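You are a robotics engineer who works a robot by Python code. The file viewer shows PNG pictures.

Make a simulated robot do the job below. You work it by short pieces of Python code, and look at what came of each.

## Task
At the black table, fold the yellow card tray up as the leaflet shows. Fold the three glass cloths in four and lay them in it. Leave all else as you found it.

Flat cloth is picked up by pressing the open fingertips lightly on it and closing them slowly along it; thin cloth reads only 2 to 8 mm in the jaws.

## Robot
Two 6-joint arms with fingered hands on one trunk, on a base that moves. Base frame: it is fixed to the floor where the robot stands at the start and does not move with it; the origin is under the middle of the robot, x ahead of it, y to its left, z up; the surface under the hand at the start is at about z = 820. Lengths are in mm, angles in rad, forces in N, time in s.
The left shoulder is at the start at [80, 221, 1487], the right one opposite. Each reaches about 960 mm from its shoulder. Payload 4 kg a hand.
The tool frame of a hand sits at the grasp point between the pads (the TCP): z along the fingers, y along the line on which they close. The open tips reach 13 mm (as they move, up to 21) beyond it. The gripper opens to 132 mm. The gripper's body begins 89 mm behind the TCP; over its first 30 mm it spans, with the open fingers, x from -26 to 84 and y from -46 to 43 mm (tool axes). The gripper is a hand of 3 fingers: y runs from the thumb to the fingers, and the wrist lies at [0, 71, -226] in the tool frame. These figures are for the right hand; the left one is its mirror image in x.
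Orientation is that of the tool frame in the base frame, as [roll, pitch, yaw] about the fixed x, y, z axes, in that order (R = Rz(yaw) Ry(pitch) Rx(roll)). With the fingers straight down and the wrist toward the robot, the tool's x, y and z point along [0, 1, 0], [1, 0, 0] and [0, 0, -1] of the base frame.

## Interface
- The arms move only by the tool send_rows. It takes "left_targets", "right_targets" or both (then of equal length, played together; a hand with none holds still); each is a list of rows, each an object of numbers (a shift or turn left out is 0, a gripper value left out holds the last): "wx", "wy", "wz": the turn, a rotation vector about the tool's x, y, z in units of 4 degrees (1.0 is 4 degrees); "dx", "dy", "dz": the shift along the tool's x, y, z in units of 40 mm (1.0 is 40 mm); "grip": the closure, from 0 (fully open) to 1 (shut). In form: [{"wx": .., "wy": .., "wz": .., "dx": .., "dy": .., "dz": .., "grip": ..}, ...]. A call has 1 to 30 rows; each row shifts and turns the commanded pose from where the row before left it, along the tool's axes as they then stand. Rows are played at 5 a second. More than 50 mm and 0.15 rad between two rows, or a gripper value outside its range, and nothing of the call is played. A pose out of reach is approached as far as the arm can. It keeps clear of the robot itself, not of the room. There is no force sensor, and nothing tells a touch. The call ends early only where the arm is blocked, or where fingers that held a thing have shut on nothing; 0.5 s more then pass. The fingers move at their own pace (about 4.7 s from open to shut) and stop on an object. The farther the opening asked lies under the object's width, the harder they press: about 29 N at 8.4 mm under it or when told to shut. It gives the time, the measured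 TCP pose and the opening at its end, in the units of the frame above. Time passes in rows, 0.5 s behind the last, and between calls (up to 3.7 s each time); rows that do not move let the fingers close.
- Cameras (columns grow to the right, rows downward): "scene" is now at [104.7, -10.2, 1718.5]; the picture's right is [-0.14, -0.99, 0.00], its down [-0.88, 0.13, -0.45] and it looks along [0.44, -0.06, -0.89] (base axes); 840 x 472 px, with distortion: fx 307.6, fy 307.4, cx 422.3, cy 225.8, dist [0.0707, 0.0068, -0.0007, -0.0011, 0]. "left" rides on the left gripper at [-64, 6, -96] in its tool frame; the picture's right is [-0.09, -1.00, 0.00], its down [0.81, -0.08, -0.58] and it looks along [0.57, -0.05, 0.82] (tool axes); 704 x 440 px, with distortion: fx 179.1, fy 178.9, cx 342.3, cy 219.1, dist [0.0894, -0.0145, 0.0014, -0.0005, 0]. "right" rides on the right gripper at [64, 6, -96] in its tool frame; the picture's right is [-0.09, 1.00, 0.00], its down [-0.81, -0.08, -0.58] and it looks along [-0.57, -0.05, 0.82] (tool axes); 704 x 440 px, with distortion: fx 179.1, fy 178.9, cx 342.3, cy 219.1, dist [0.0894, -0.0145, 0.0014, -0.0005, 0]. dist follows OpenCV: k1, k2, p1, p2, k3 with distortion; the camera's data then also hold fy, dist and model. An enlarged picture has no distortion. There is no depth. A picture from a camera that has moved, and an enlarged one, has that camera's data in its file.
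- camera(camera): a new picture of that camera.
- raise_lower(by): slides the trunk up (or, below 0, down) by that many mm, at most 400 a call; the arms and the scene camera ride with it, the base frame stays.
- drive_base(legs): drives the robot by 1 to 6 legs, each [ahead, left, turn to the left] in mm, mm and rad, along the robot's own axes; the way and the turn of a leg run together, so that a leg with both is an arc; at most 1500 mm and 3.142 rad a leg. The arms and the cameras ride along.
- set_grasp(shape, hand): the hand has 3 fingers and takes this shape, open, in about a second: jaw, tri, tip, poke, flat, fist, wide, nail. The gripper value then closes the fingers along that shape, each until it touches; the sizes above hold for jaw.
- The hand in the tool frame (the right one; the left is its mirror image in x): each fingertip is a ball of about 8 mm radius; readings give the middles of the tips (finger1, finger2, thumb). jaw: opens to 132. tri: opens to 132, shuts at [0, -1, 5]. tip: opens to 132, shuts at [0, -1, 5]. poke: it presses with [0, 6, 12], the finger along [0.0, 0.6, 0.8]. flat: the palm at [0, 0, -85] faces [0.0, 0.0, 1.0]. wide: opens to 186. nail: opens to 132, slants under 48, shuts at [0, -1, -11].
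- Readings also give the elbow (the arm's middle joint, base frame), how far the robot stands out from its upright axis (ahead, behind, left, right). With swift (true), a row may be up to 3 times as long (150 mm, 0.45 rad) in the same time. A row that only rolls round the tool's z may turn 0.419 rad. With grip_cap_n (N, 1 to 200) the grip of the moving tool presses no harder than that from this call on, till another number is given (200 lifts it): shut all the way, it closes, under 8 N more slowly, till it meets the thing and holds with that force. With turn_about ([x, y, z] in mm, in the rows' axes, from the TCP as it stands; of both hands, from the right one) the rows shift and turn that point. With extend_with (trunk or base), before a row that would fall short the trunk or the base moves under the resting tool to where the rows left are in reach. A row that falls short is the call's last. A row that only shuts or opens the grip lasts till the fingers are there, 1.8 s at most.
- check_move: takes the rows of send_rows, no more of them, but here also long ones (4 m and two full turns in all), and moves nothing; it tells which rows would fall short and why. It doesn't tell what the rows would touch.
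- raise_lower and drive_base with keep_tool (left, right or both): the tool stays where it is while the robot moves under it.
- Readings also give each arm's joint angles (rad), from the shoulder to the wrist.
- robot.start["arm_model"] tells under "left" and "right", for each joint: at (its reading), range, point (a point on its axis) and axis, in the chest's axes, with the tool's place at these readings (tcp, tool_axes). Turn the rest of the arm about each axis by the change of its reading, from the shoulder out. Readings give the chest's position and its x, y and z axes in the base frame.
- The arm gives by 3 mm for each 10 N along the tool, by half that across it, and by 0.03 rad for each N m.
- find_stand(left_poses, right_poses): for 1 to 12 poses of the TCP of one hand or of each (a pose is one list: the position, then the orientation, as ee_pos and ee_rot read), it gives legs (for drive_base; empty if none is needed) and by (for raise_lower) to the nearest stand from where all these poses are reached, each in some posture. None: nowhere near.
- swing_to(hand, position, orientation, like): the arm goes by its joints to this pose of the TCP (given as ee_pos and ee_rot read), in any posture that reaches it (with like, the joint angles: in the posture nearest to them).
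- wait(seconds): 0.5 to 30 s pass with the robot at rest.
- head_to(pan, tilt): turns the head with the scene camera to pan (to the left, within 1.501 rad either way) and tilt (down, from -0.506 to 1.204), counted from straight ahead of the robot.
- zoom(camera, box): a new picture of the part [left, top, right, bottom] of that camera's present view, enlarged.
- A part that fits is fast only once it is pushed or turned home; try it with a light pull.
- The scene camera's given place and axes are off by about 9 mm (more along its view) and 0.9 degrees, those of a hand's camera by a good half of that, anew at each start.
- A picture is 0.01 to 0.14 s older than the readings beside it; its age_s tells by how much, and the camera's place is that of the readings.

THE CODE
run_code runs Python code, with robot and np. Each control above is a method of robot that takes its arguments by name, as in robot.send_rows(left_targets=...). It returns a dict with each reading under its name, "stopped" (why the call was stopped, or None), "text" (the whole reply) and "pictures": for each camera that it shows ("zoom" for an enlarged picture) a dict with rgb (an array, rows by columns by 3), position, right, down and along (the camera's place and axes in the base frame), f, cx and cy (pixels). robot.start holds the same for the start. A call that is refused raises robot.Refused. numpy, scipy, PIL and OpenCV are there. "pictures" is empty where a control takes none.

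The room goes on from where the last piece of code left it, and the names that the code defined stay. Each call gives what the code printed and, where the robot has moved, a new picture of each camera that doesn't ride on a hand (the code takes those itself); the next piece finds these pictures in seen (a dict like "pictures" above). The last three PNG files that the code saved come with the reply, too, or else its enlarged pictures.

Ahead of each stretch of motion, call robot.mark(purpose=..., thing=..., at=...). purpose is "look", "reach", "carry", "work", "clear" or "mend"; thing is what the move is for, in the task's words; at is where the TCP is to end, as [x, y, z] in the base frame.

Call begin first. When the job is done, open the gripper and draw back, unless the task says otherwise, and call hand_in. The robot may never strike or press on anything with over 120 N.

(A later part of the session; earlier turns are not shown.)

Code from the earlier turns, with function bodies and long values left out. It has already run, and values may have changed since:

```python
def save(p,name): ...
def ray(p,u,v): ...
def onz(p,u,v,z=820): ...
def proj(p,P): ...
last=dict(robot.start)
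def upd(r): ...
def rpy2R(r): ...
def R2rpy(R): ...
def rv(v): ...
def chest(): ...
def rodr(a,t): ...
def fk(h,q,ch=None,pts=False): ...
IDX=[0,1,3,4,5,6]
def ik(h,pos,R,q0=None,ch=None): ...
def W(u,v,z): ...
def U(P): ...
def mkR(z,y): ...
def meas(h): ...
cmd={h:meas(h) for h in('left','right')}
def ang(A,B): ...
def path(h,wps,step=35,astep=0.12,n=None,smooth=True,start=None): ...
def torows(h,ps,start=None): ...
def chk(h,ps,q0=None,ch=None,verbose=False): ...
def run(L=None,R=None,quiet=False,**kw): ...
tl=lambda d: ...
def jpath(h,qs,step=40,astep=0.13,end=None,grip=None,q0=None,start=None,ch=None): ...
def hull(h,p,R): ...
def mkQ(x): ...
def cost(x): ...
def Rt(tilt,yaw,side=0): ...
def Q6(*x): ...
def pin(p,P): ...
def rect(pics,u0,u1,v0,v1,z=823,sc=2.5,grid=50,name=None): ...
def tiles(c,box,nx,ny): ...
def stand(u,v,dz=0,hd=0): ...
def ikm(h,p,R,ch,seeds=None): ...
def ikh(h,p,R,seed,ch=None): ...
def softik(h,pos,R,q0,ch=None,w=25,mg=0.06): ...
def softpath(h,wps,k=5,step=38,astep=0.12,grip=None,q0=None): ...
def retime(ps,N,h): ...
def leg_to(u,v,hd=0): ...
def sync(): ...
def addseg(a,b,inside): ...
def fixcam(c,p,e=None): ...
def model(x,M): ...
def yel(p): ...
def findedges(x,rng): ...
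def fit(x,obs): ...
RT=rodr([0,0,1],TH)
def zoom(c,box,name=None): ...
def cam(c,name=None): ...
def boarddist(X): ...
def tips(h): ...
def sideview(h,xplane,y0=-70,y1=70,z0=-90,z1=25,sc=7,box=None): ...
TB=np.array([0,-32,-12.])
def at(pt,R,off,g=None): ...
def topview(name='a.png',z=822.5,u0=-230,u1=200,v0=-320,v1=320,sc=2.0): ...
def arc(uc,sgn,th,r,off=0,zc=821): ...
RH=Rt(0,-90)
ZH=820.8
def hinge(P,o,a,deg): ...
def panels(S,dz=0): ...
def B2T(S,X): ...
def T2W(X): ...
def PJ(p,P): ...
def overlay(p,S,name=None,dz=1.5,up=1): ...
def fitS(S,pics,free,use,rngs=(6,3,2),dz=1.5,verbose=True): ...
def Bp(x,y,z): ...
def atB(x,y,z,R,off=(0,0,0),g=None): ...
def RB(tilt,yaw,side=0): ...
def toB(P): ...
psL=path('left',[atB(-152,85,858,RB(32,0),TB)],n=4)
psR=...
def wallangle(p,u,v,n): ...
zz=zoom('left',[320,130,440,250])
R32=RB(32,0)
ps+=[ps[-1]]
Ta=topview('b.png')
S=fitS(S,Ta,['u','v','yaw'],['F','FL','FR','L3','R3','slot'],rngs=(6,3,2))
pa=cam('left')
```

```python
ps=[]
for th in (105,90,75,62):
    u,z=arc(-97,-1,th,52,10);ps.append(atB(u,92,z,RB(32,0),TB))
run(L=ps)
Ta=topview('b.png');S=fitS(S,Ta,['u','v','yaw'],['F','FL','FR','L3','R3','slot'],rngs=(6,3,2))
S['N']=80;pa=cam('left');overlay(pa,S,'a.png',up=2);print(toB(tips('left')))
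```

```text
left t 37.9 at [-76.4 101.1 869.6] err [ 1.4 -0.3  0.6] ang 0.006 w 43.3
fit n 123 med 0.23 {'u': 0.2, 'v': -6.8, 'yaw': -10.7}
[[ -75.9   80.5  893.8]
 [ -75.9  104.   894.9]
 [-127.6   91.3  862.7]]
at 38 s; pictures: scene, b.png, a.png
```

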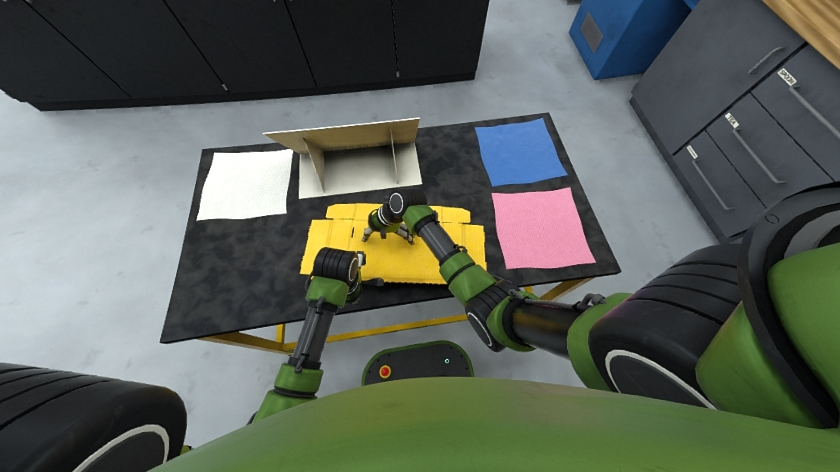

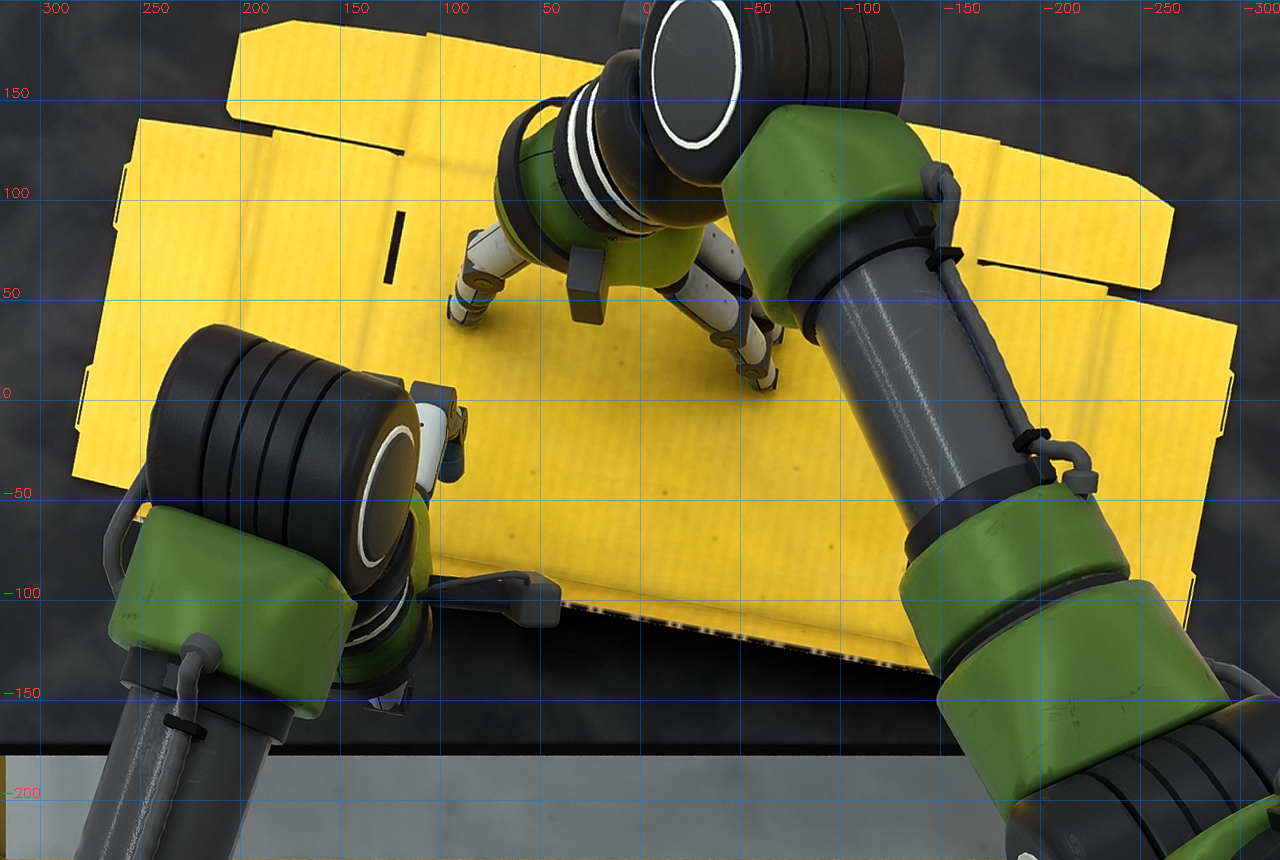

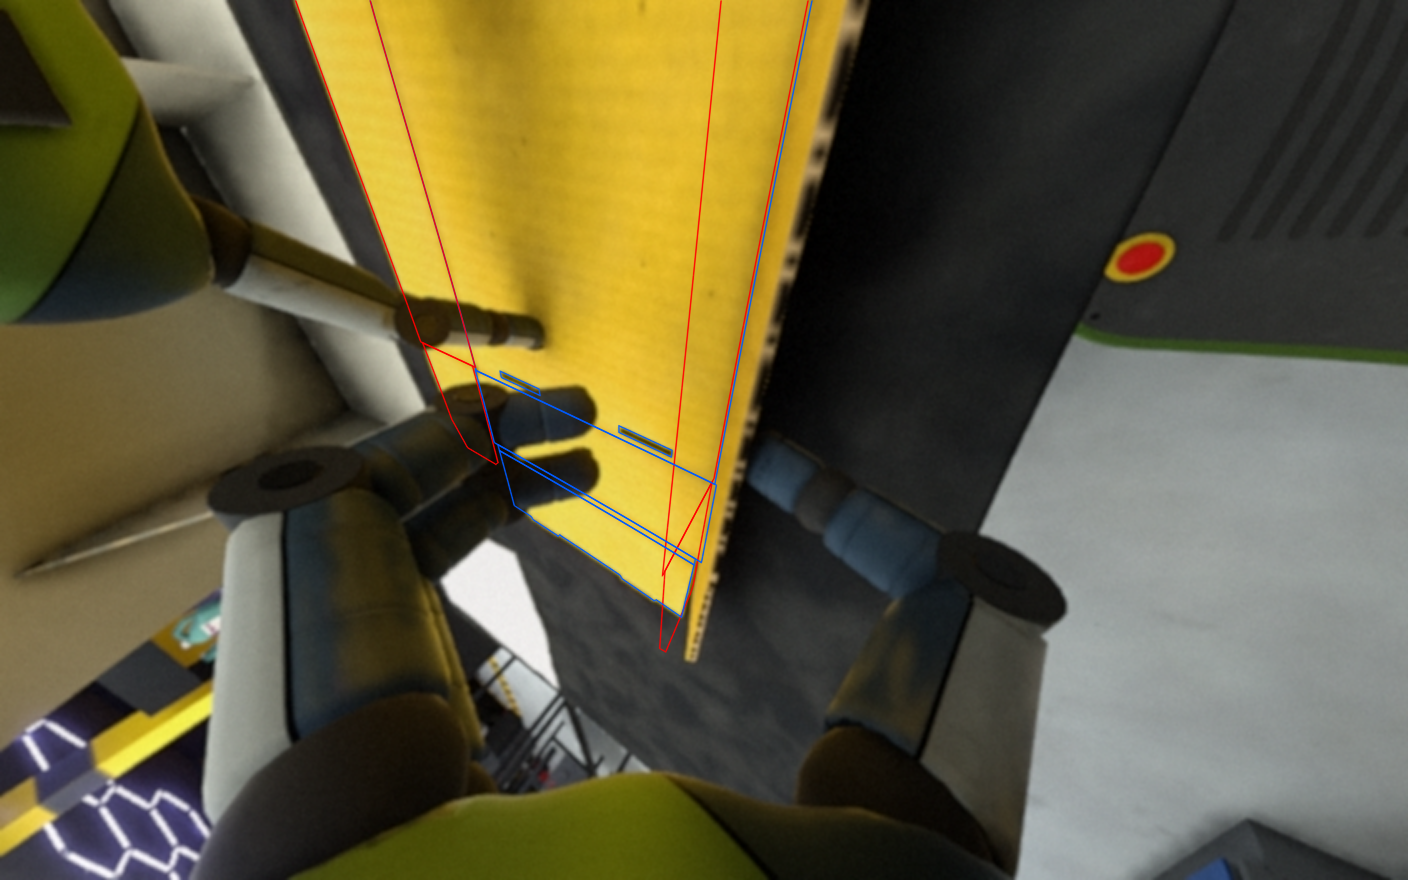

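```python
zz=zoom('left',[335,175,435,255],'c.png')
print(wallangle(pa,412,40,'N'))
ps=[]
for th in np.arange(72,150.1,13):
    r=np.interp(th,[60,110,150],[52,52,48]);u,z=arc(-97,-1,th,r,10)
    ps.append(atB(u,92,z,RB(np.interp(th,[60,150],[32,38]),0),TB))
ps+=[ps[-1]]
chk('left',ps)
robot.mark(purpose='work',thing='yellow card tray, near long wall',at=ps[-1][0].tolist())
run(L=ps);print(toB(tips('left')),toB(tips('right')))
Ta=topview('b.png');S=fitS(S,Ta,['u','v','yaw'],['F','FL','FR','L3','R3','slot'],rngs=(6,3,2))
S['N']=147;pa=cam('left');overlay(pa,S,'a.png',up=2);
```

```text
[(64.25, np.float64(0.0))]
left rows 8 ik err 0.0 margin 0.24 max dq 0.04 end q [-0.32, -0.17, 1.78, 0.0, -1.64, 0.13]
left t 40.0 at [-14.1  89.9 867.6] err [-4.   1.1  3.7] ang 0.014 w 42.7
[[-14.8  80.8 893.3]
 [-14.7 104.3 894.5]
 [-62.3  92.5 862. ]] [[ 43.5 -49.8 830. ]
 [ 18.3 -51.5 829.4]
 [ 24.3  98.  830. ]]
fit n 122 med 0.25 {'u': 3.0, 'v': -7.9, 'yaw': -12.1}
at 40 s; pictures: scene, c.png, b.png, a.png
```

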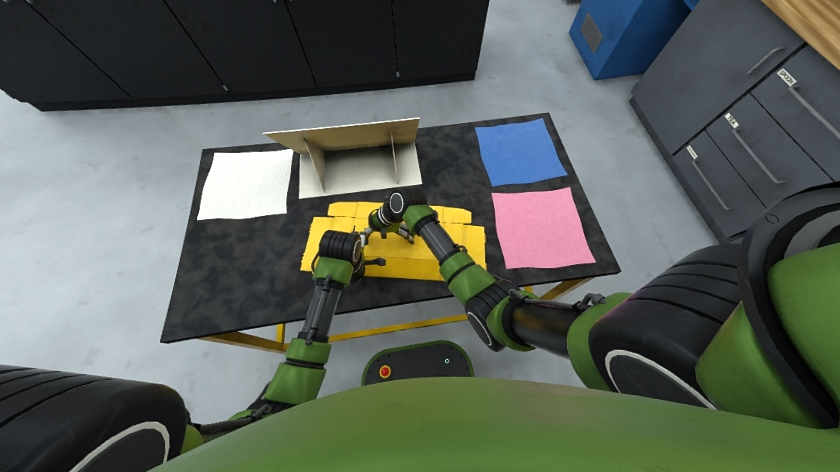

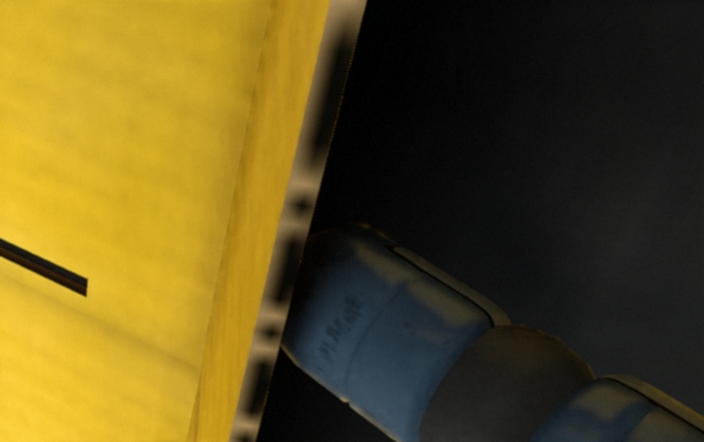

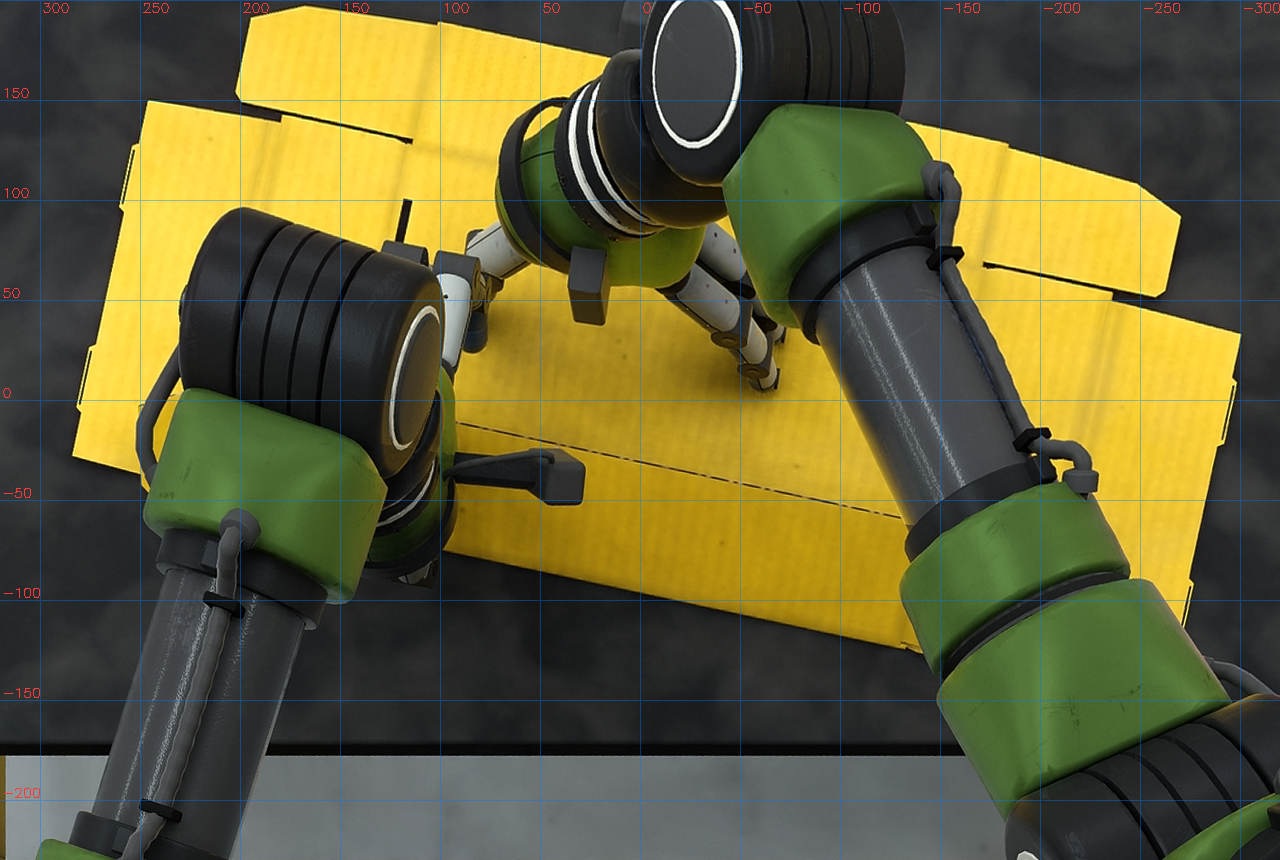

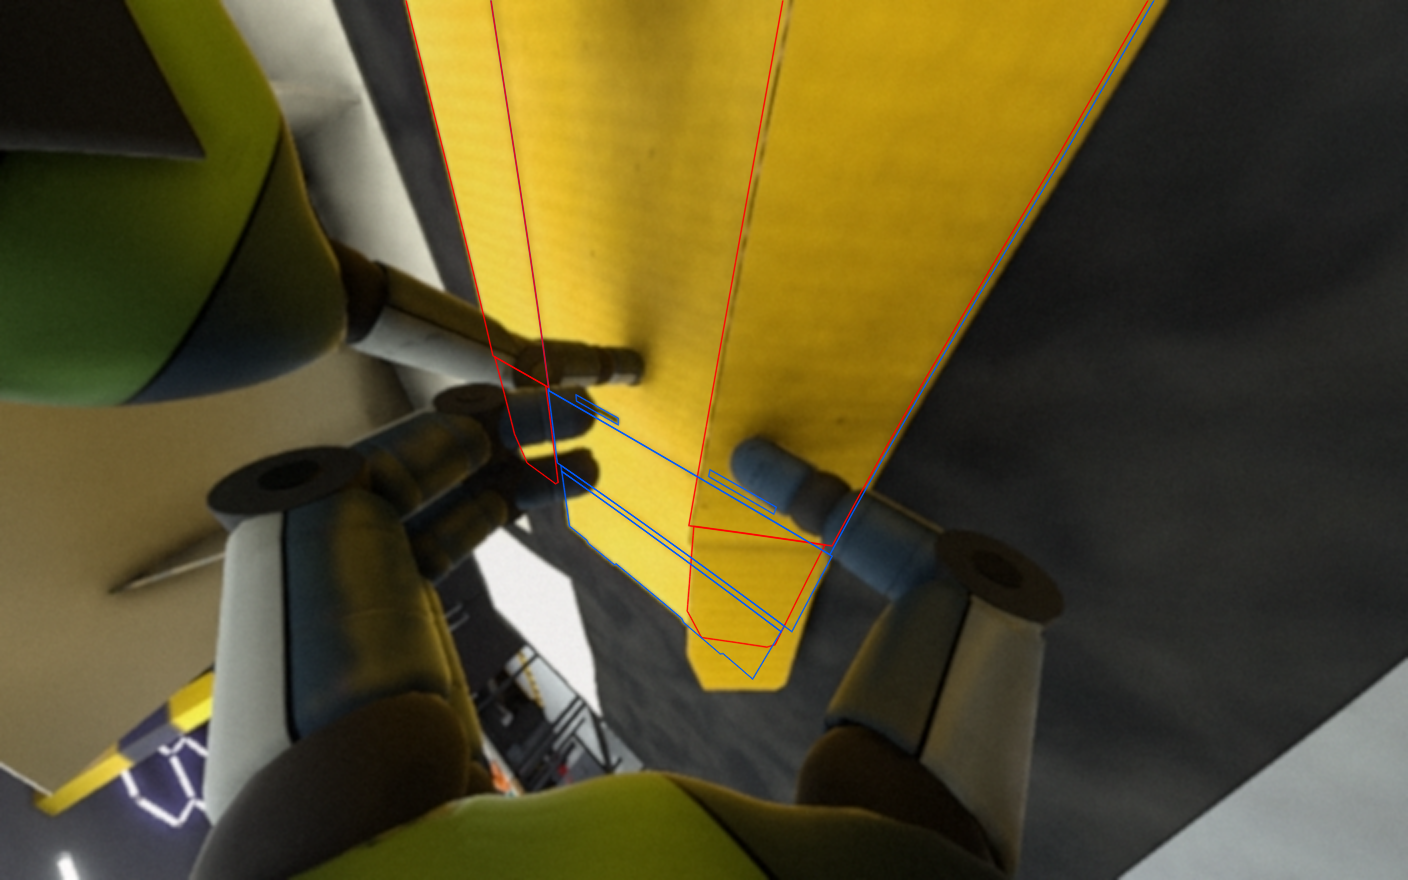

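```python
print(wallangle(pa,392,20,'N'))
ps=[]
for th in (128,110,92,75,58):
    u,z=arc(-97,-1,th,52,10);ps.append(atB(u,92,z,RB(np.interp(th,[60,150],[32,38]),0),TB))
run(L=ps)
Ta=topview('b.png');S=fitS(S,Ta,['u','v','yaw'],['F','FL','FR','L3','R3','slot'],rngs=(6,3,2))
S['N']=74;pa=cam('left');overlay(pa,S,'a.png',up=2);print(toB(tips('left')))
```

```text
[(136.5, np.float64(0.0))]
left t 41.7 at [-74.7 102.9 867. ] err [0.4 0.  0.4] ang 0.004 w 43.6
fit n 129 med 0.25 {'u': 2.9, 'v': -7.8, 'yaw': -12.1}
[[ -79.7   80.7  891.2]
 [ -79.5  104.2  892.2]
 [-130.4   92.6  859.7]]
at 42 s; pictures: scene, b.png, a.png
```

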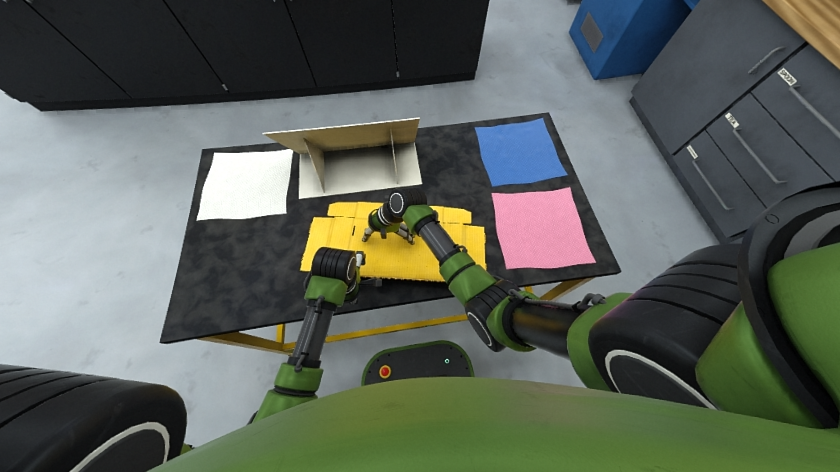

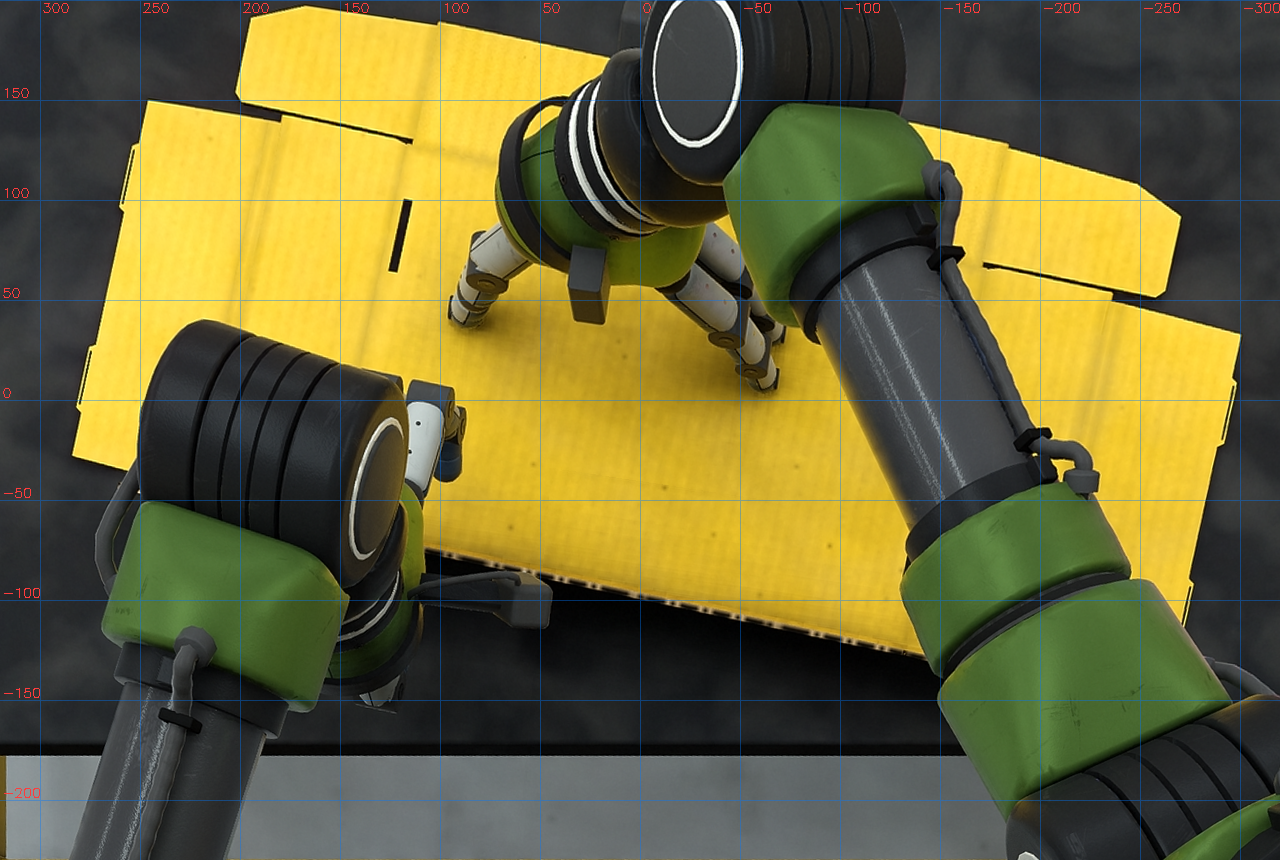

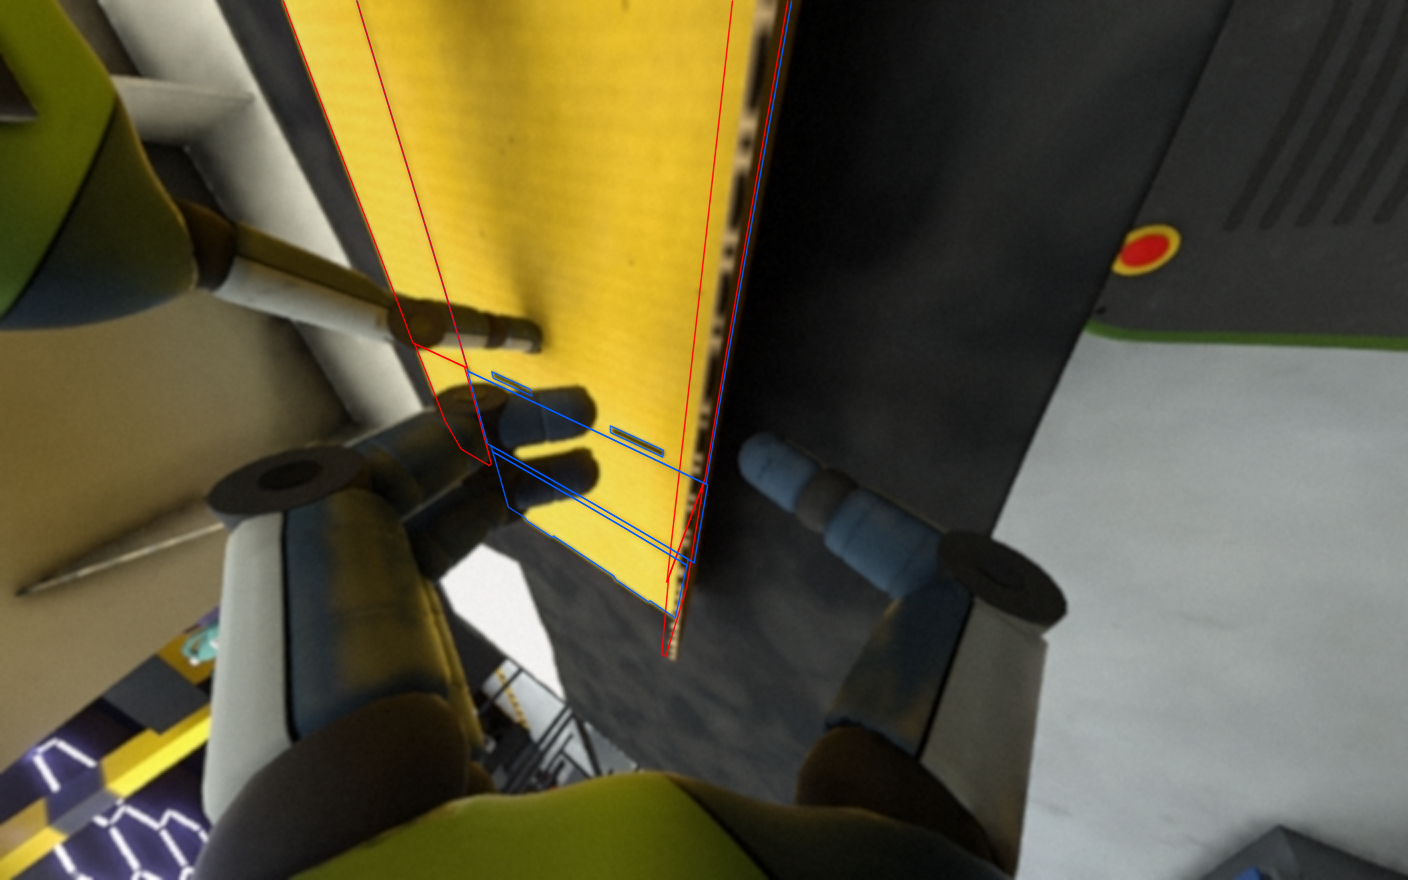

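```python
print(wallangle(pa,376,10,'N'));S['N']=71
def hand_pts(h,p,R,shape='nail'):
    sx=1 if h=='right' else -1
    if shape=='nail': F=[(0,-32,-12,9),(0,-47,-27,10),(0,-62,-42,11),(0,-45,-65,11)]+[(x,y,z,r) for x in(-12,12) for y,z,r in[(29,-10,9),(48,-17,9),(66,-44,10),(45,-68,10)]]
    else: F=[(0,-75,4,9),(0,-68,-18,10),(0,-62,-42,11),(0,-45,-65,11)]+[(x,y,z,r) for x in(-12,12) for y,z,r in[(74,5,9),(70,-16,9),(62,-44,10),(45,-68,10)]]
    F+=[(0,-15,-112,33),(0,15,-112,33),(sx*66,6,-100,20),(sx*42,6,-105,12),(-sx*40,6,-110,17),(0,25,-155,36),(0,50,-195,45),(0,71,-226,60)]
    F=np.array(F,float);return U(p+F[:,:3]@R.T),F[:,3]
def gapHH(a,b):
    return (np.linalg.norm(a[0][:,None]-b[0][None],axis=2)-a[1][:,None]-b[1][None]).min()
def RL(tilt,yaw):
    """tool y turned by yaw; leaned about its own x so that the thumb is the lower digit"""
    return Rt(0,yaw)@rodr([1,0,0],np.radians(-tilt))
print(np.round(RL(30,0)-Rt(30,0),3).max())
q=np.array(last['left_joint angles'])
wp=[(W(-88,122,935),RL(32,-22)),(W(-40,185,965),RL(25,-85)),(W(45,160,935),RL(28,-145)),at((85,88,865),RL(35,-178),TB)[:2]]
qs=[]
for p,R in wp:
    for pp,RR,_ in path('left',[(p,R)],n=5,start=fk('left',q)): q,e=ik('left',pp,RR,q)
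    qs.append(q);print(U(p),np.round(q[IDX],2).tolist(),round(e,1))
for pt in[(37,88,832),(0,88,875),(-45,88,862)]:
    p,R,_=at(pt,RL(35,-178),TB);ikh('left',p,R,q[IDX])
```

```text
[(71.0, np.float64(0.0))]
0.0
[-88. 122. 935.] [-0.23, -0.33, 2.14, -0.02, -1.95, -0.16] 0.0
[-40. 185. 965.] [0.04, -0.06, 1.99, -0.28, -1.94, -1.62] 0.0
[ 45. 160. 935.] [-0.04, 0.25, 1.52, -0.13, -1.61, -2.51] 0.0
[ 51.9  86.8 873.5] [-0.21, 0.42, 1.07, -0.02, -1.41, -2.89] 0.0
left [  3.9  86.8 840.5] [-0.24, 0.29, 1.17, -0.02, -1.38, -2.87] err 0.0 margin 0.14
left [-33.1  86.8 883.5] [-0.26, 0.17, 1.46, -0.02, -1.55, -2.85] err 0.0 margin 0.15
left [-78.1  86.8 870.5] [-0.28, 0.05, 1.57, -0.03, -1.54, -2.82] err 0.0 margin 0.18
at 42 s; pictures: none, as the robot has not moved
```

```python
psL=jpath('left',qs,end=wp[-1],step=30,astep=0.135)
pR,RR=meas('right');hb=toB(U(pR))[0];hy=np.degrees(np.arctan2(*(RT.T@RR[:,1])[[1,0]]))-S['yaw'];print(hb,hy)
p0=U(pR)
psR=[(W(p0[0],p0[1],z),cmd['right'][1],None) for z in(830,831.5,831.5,831.5)]
psR+=path('right',[(W(-113+hb[0],hb[1],831.5),Rt(0,hy))],n=12,start=psR[-1][:2])
N=max(len(psL),len(psR));pad=lambda ps,N:ps+[(ps[-1][0],ps[-1][1],None)]*(N-len(ps))
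chk('left',psL);chk('right',psR)
g=[int(gapHH(hand_pts('left',*a[:2]),hand_pts('right',*b[:2],'jaw'))) for a,b in zip(pad(psL,N),pad(psR,N))];print(g)
print([int((hand_pts('left',*a[:2])[0][:,2]-hand_pts('left',*a[:2])[1]).min()) for a in psL])
t=robot.check_move(left_targets=torows('left',pad(psL,N)),right_targets=torows('right',pad(psR,N)))['text'];print(t)
if t.startswith('every') and min(g)>12:
    robot.mark(purpose='carry',thing='yellow card tray',at=psR[-1][0].tolist())
    run(L=psL,R=psR)
    S.update(u=-112,v=0,yaw=0)
    Ta=topview('b.png',u0=-300,u1=120);S=fitS(S,Ta,['u','v','yaw'],['F','FL','FR','L3','R3','slot'],rngs=(8,4,2))
    overlay(cam('left'),S,'a.png',up=2)
```

```text
[ 24.6  24.8 834.6] -86.15863511194858
left rows 23 ik err 0.0 margin 0.06 max dq 0.20 end q [-0.21, 0.42, 1.07, -0.02, -1.41, -2.89]
right rows 16 ik err 0.0 margin 0.78 max dq 0.05 end q [-0.56, -0.04, 1.56, 0.65, -1.22, 1.93]
[64, 74, 82, 84, 78, 75, 75, 77, 80, 83, 85, 85, 85, 87, 91, 98, 98, 96, 93, 84, 72, 56, 40]
[879, 908, 917, 920, 923, 928, 933, 938, 943, 948, 953, 954, 953, 950, 946, 940, 933, 926, 917, 905, 890, 874, 855]
every row is in reach
left fingertips at the last pose, as now bent (base frame): [[561.0, 32.0, 900.0], [556.0, 8.0, 900.0], [607.0, 8.0, 865.0]]
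right fingertips at the last pose, as now bent (base frame): [[420.0, -81.0, 825.0], [396.0, -76.0, 825.0], [439.0, 67.0, 826.0]]
left t 47.5 at [ 52.3  86.6 874.1] err [ 0.3 -0.2  0.6] ang 0.005 w 43.6
right t 47.5 at [-86.3  24.7 834.5] err [ 2.1 -0.1  3. ] ang 0.006 w 131.6
fit n 96 med 0.31 {'u': -110.8, 'v': 0.1, 'yaw': -0.1}
at 47 s; pictures: scene, b.png, a.png
```

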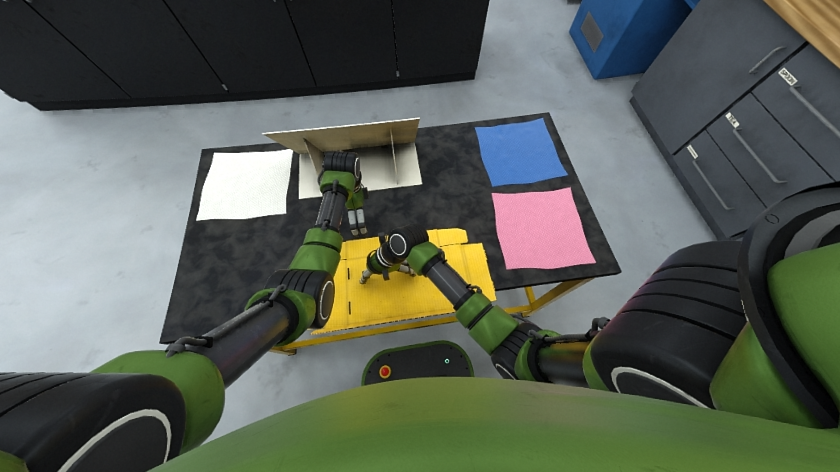

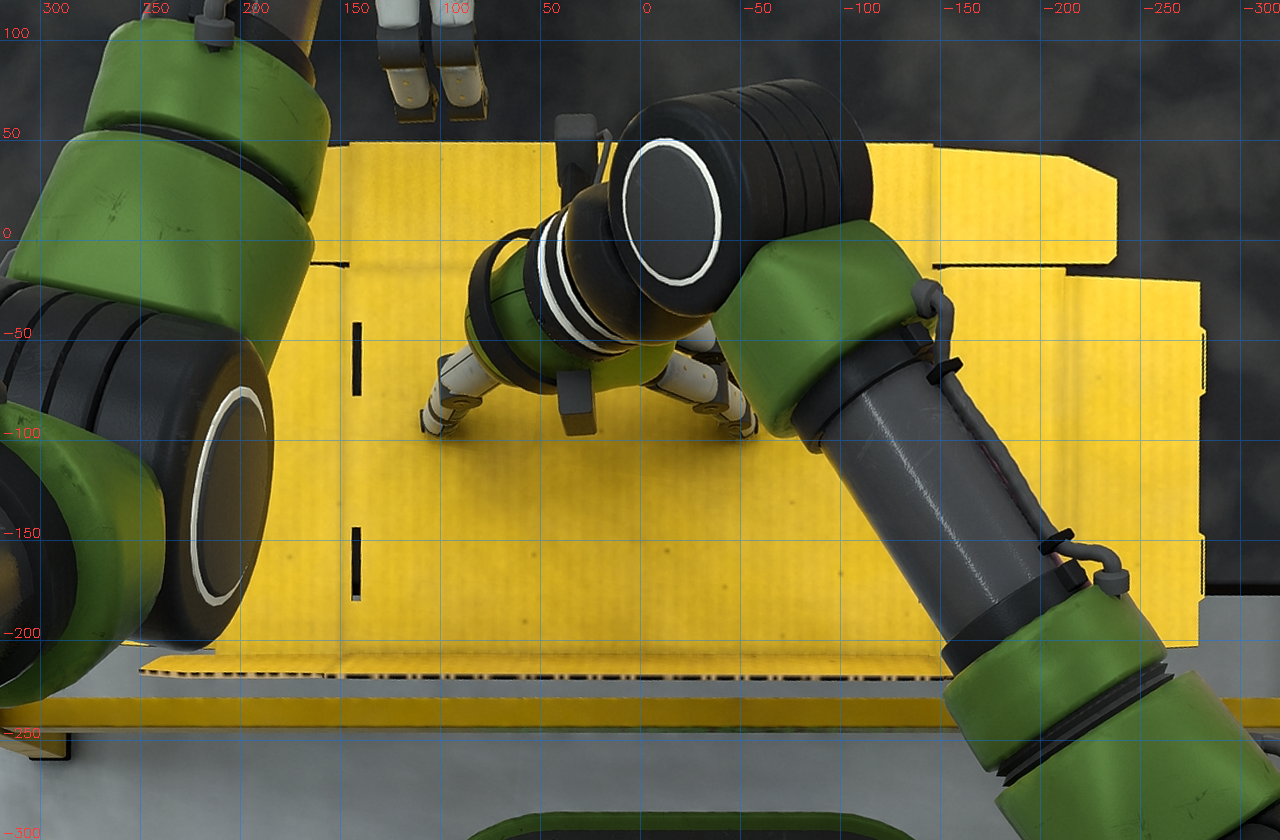

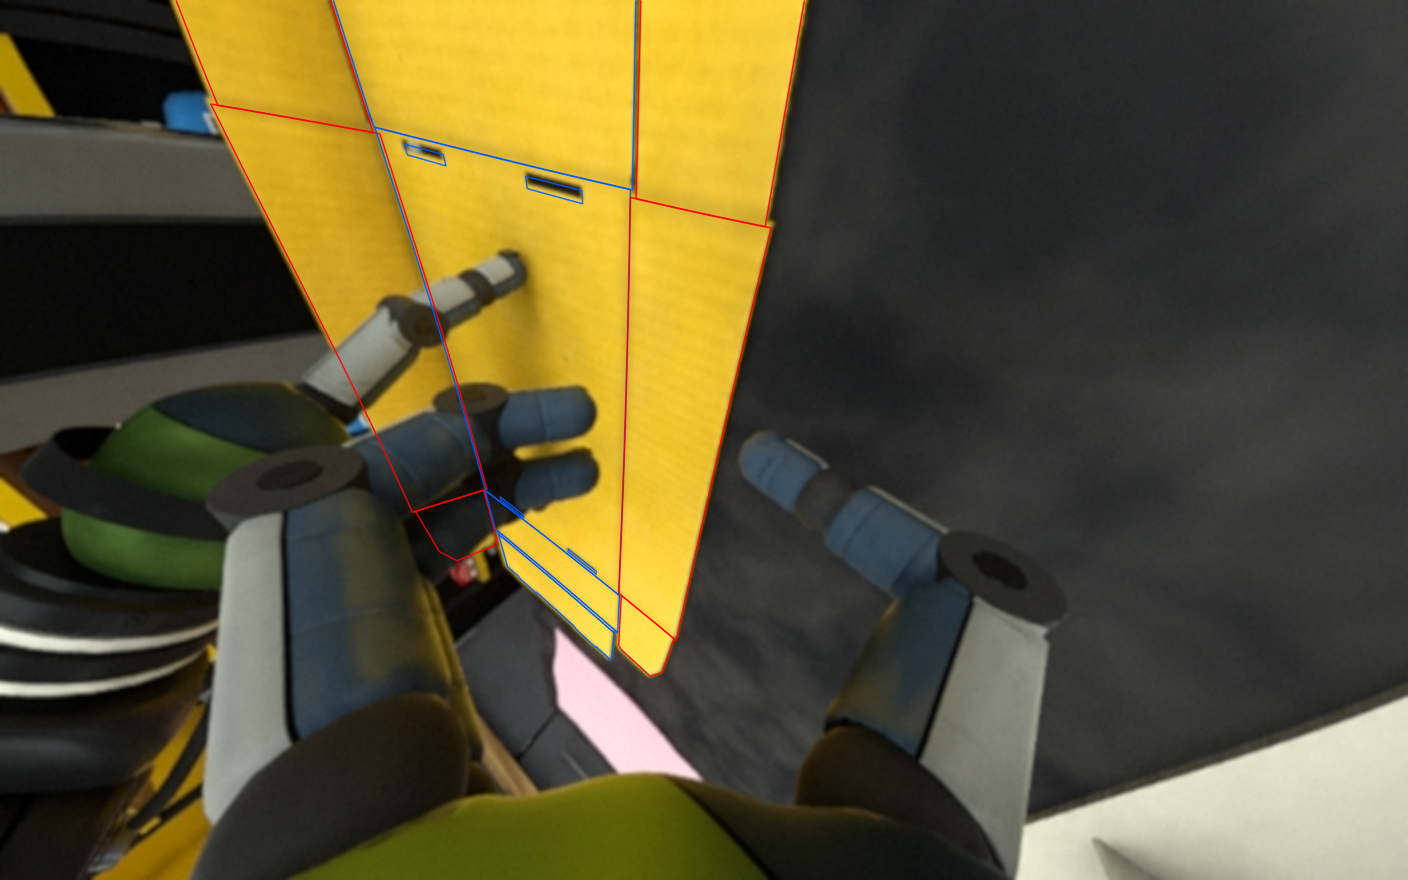

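```python
F2=np.array([-12,74,5.])
Rs=Rt(13,-90)
robot.mark(purpose='work',thing='yellow card tray, far long wall',at=at((-197.5,-54,826.5),Rs,F2)[0].tolist())
psR=path('right',[(W(-90,24,843),Rt(0,-87)),at((-192,-54,840),Rs,F2),at((-197,-54,834),Rs,F2)],n=7)+[at((-197.5,-54,z),Rs,F2) for z in(830.5,828.5,826.6,826.6)]
RF=RL(35,-178)
psL=path('left',[at((72,88,833),RF,TB)],n=6)
chk('right',psR);chk('left',psL)
run(L=psL,R=psR);print(tips('right'),tips('left'))
S['tilt']=8
pa=cam('left');overlay(pa,S,'a.png',up=2)
Ta=topview('b.png',u0=-300,u1=120);S2=fitS(S,Ta+tiles('left',[250,4,420,330],1,3),['u','v','yaw','tilt'],['F','FL','FR','L3','R3','slot'],rngs=(10,5,2))
```

```text
right rows 11 ik err 0.0 margin 0.71 max dq 0.07 end q [-0.89, -0.35, 1.83, 0.38, -0.83, 2.22]
left rows 6 ik err 0.0 margin 0.12 max dq 0.05 end q [-0.22, 0.4, 1.01, -0.02, -1.33, -2.88]
left t 49.9 at [ 39.4  86.6 842.1] err [ 0.4 -0.2  0.6] ang 0.003 w 43.6
right t 49.9 at [-187.3   19.1  834.6] err [-0.4 -0.9  0.4] ang 0.004 w 132.0
[[-174.4  -54.3  831.4]
 [-198.6  -56.3  827.7]
 [-185.7   94.4  830.9]] [[ 20.7  97.4 867.1]
 [ 21.5  73.9 868.3]
 [ 70.3  87.2 833.4]]
fit n 189 med 0.15 {'u': -113.2, 'v': -0.7, 'yaw': -0.3, 'tilt': 5.0}
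at 50 s; pictures: scene, a.png, b.png
```

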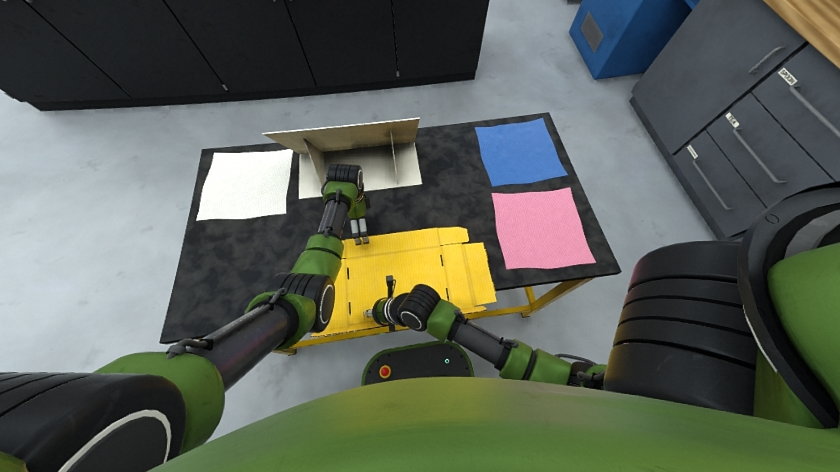

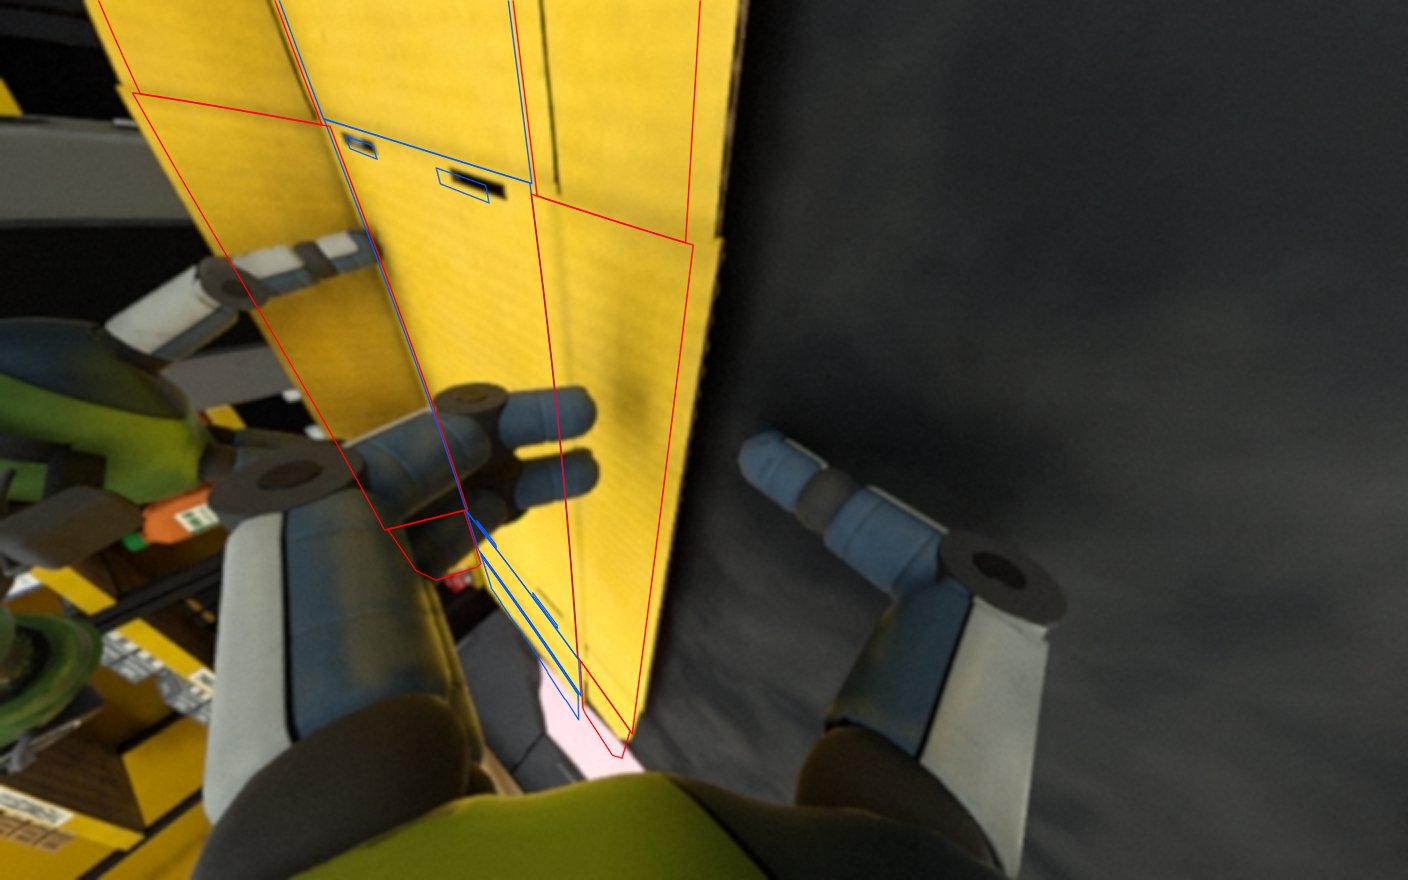

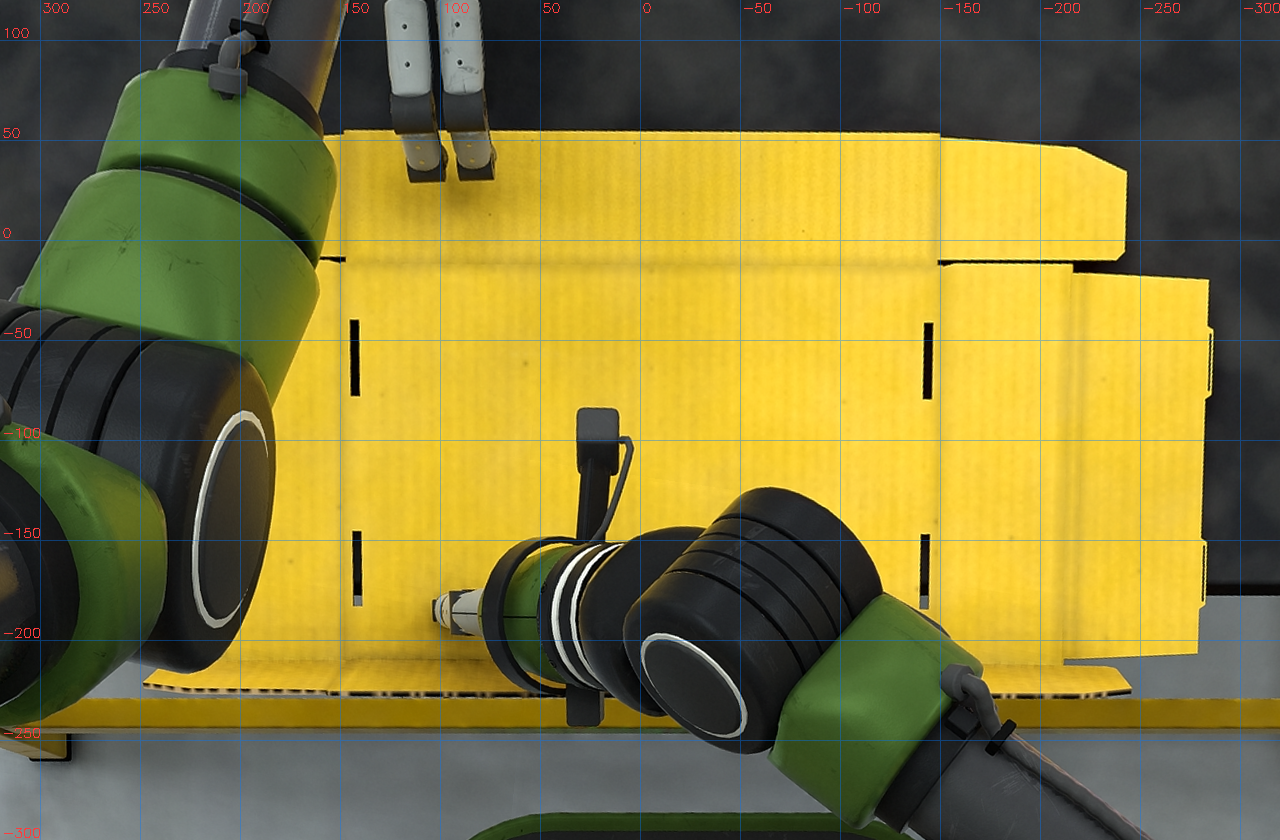

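```python
run(R=[at((-197.5,-54,825),Rs,F2)]*2)
S.update(S2);S['tilt']=8
S=fitS(S,topview('b.png',u0=-300,u1=120)+tiles('left',[250,4,420,330],1,3),['u','v','yaw','tilt'],['F','FL','FR','L3','R3','slot'],rngs=(10,5,2))
e=B2T(S,[159.8,88,-1.5])[0];print('edge underside',e)
if e[2]>844:
    run(L=path('left',[at((e[0]-11,88,832.3),RF,TB)],n=4));print(tips('left'))
pa=cam('left');overlay(pa,S,'a.png',up=2);
```

```text
right t 50.5 at [-187.6   18.9  832.7] err [-0.6 -1.1  0.1] ang 0.004 w 132.0
fit n 177 med 0.13 {'u': -113.4, 'v': -0.7, 'yaw': -0.3, 'tilt': 10.4}
edge underside [ 43.3  86.4 859. ]
left t 51.9 at [ -0.   86.6 841.8] err [ 0.8 -0.3  1. ] ang 0.005 w 43.6
[[-18.8  97.4 866.8]
 [-18.   73.9 867.9]
 [ 30.9  87.2 833.1]]
at 52 s; pictures: scene, b.png, a.png
```

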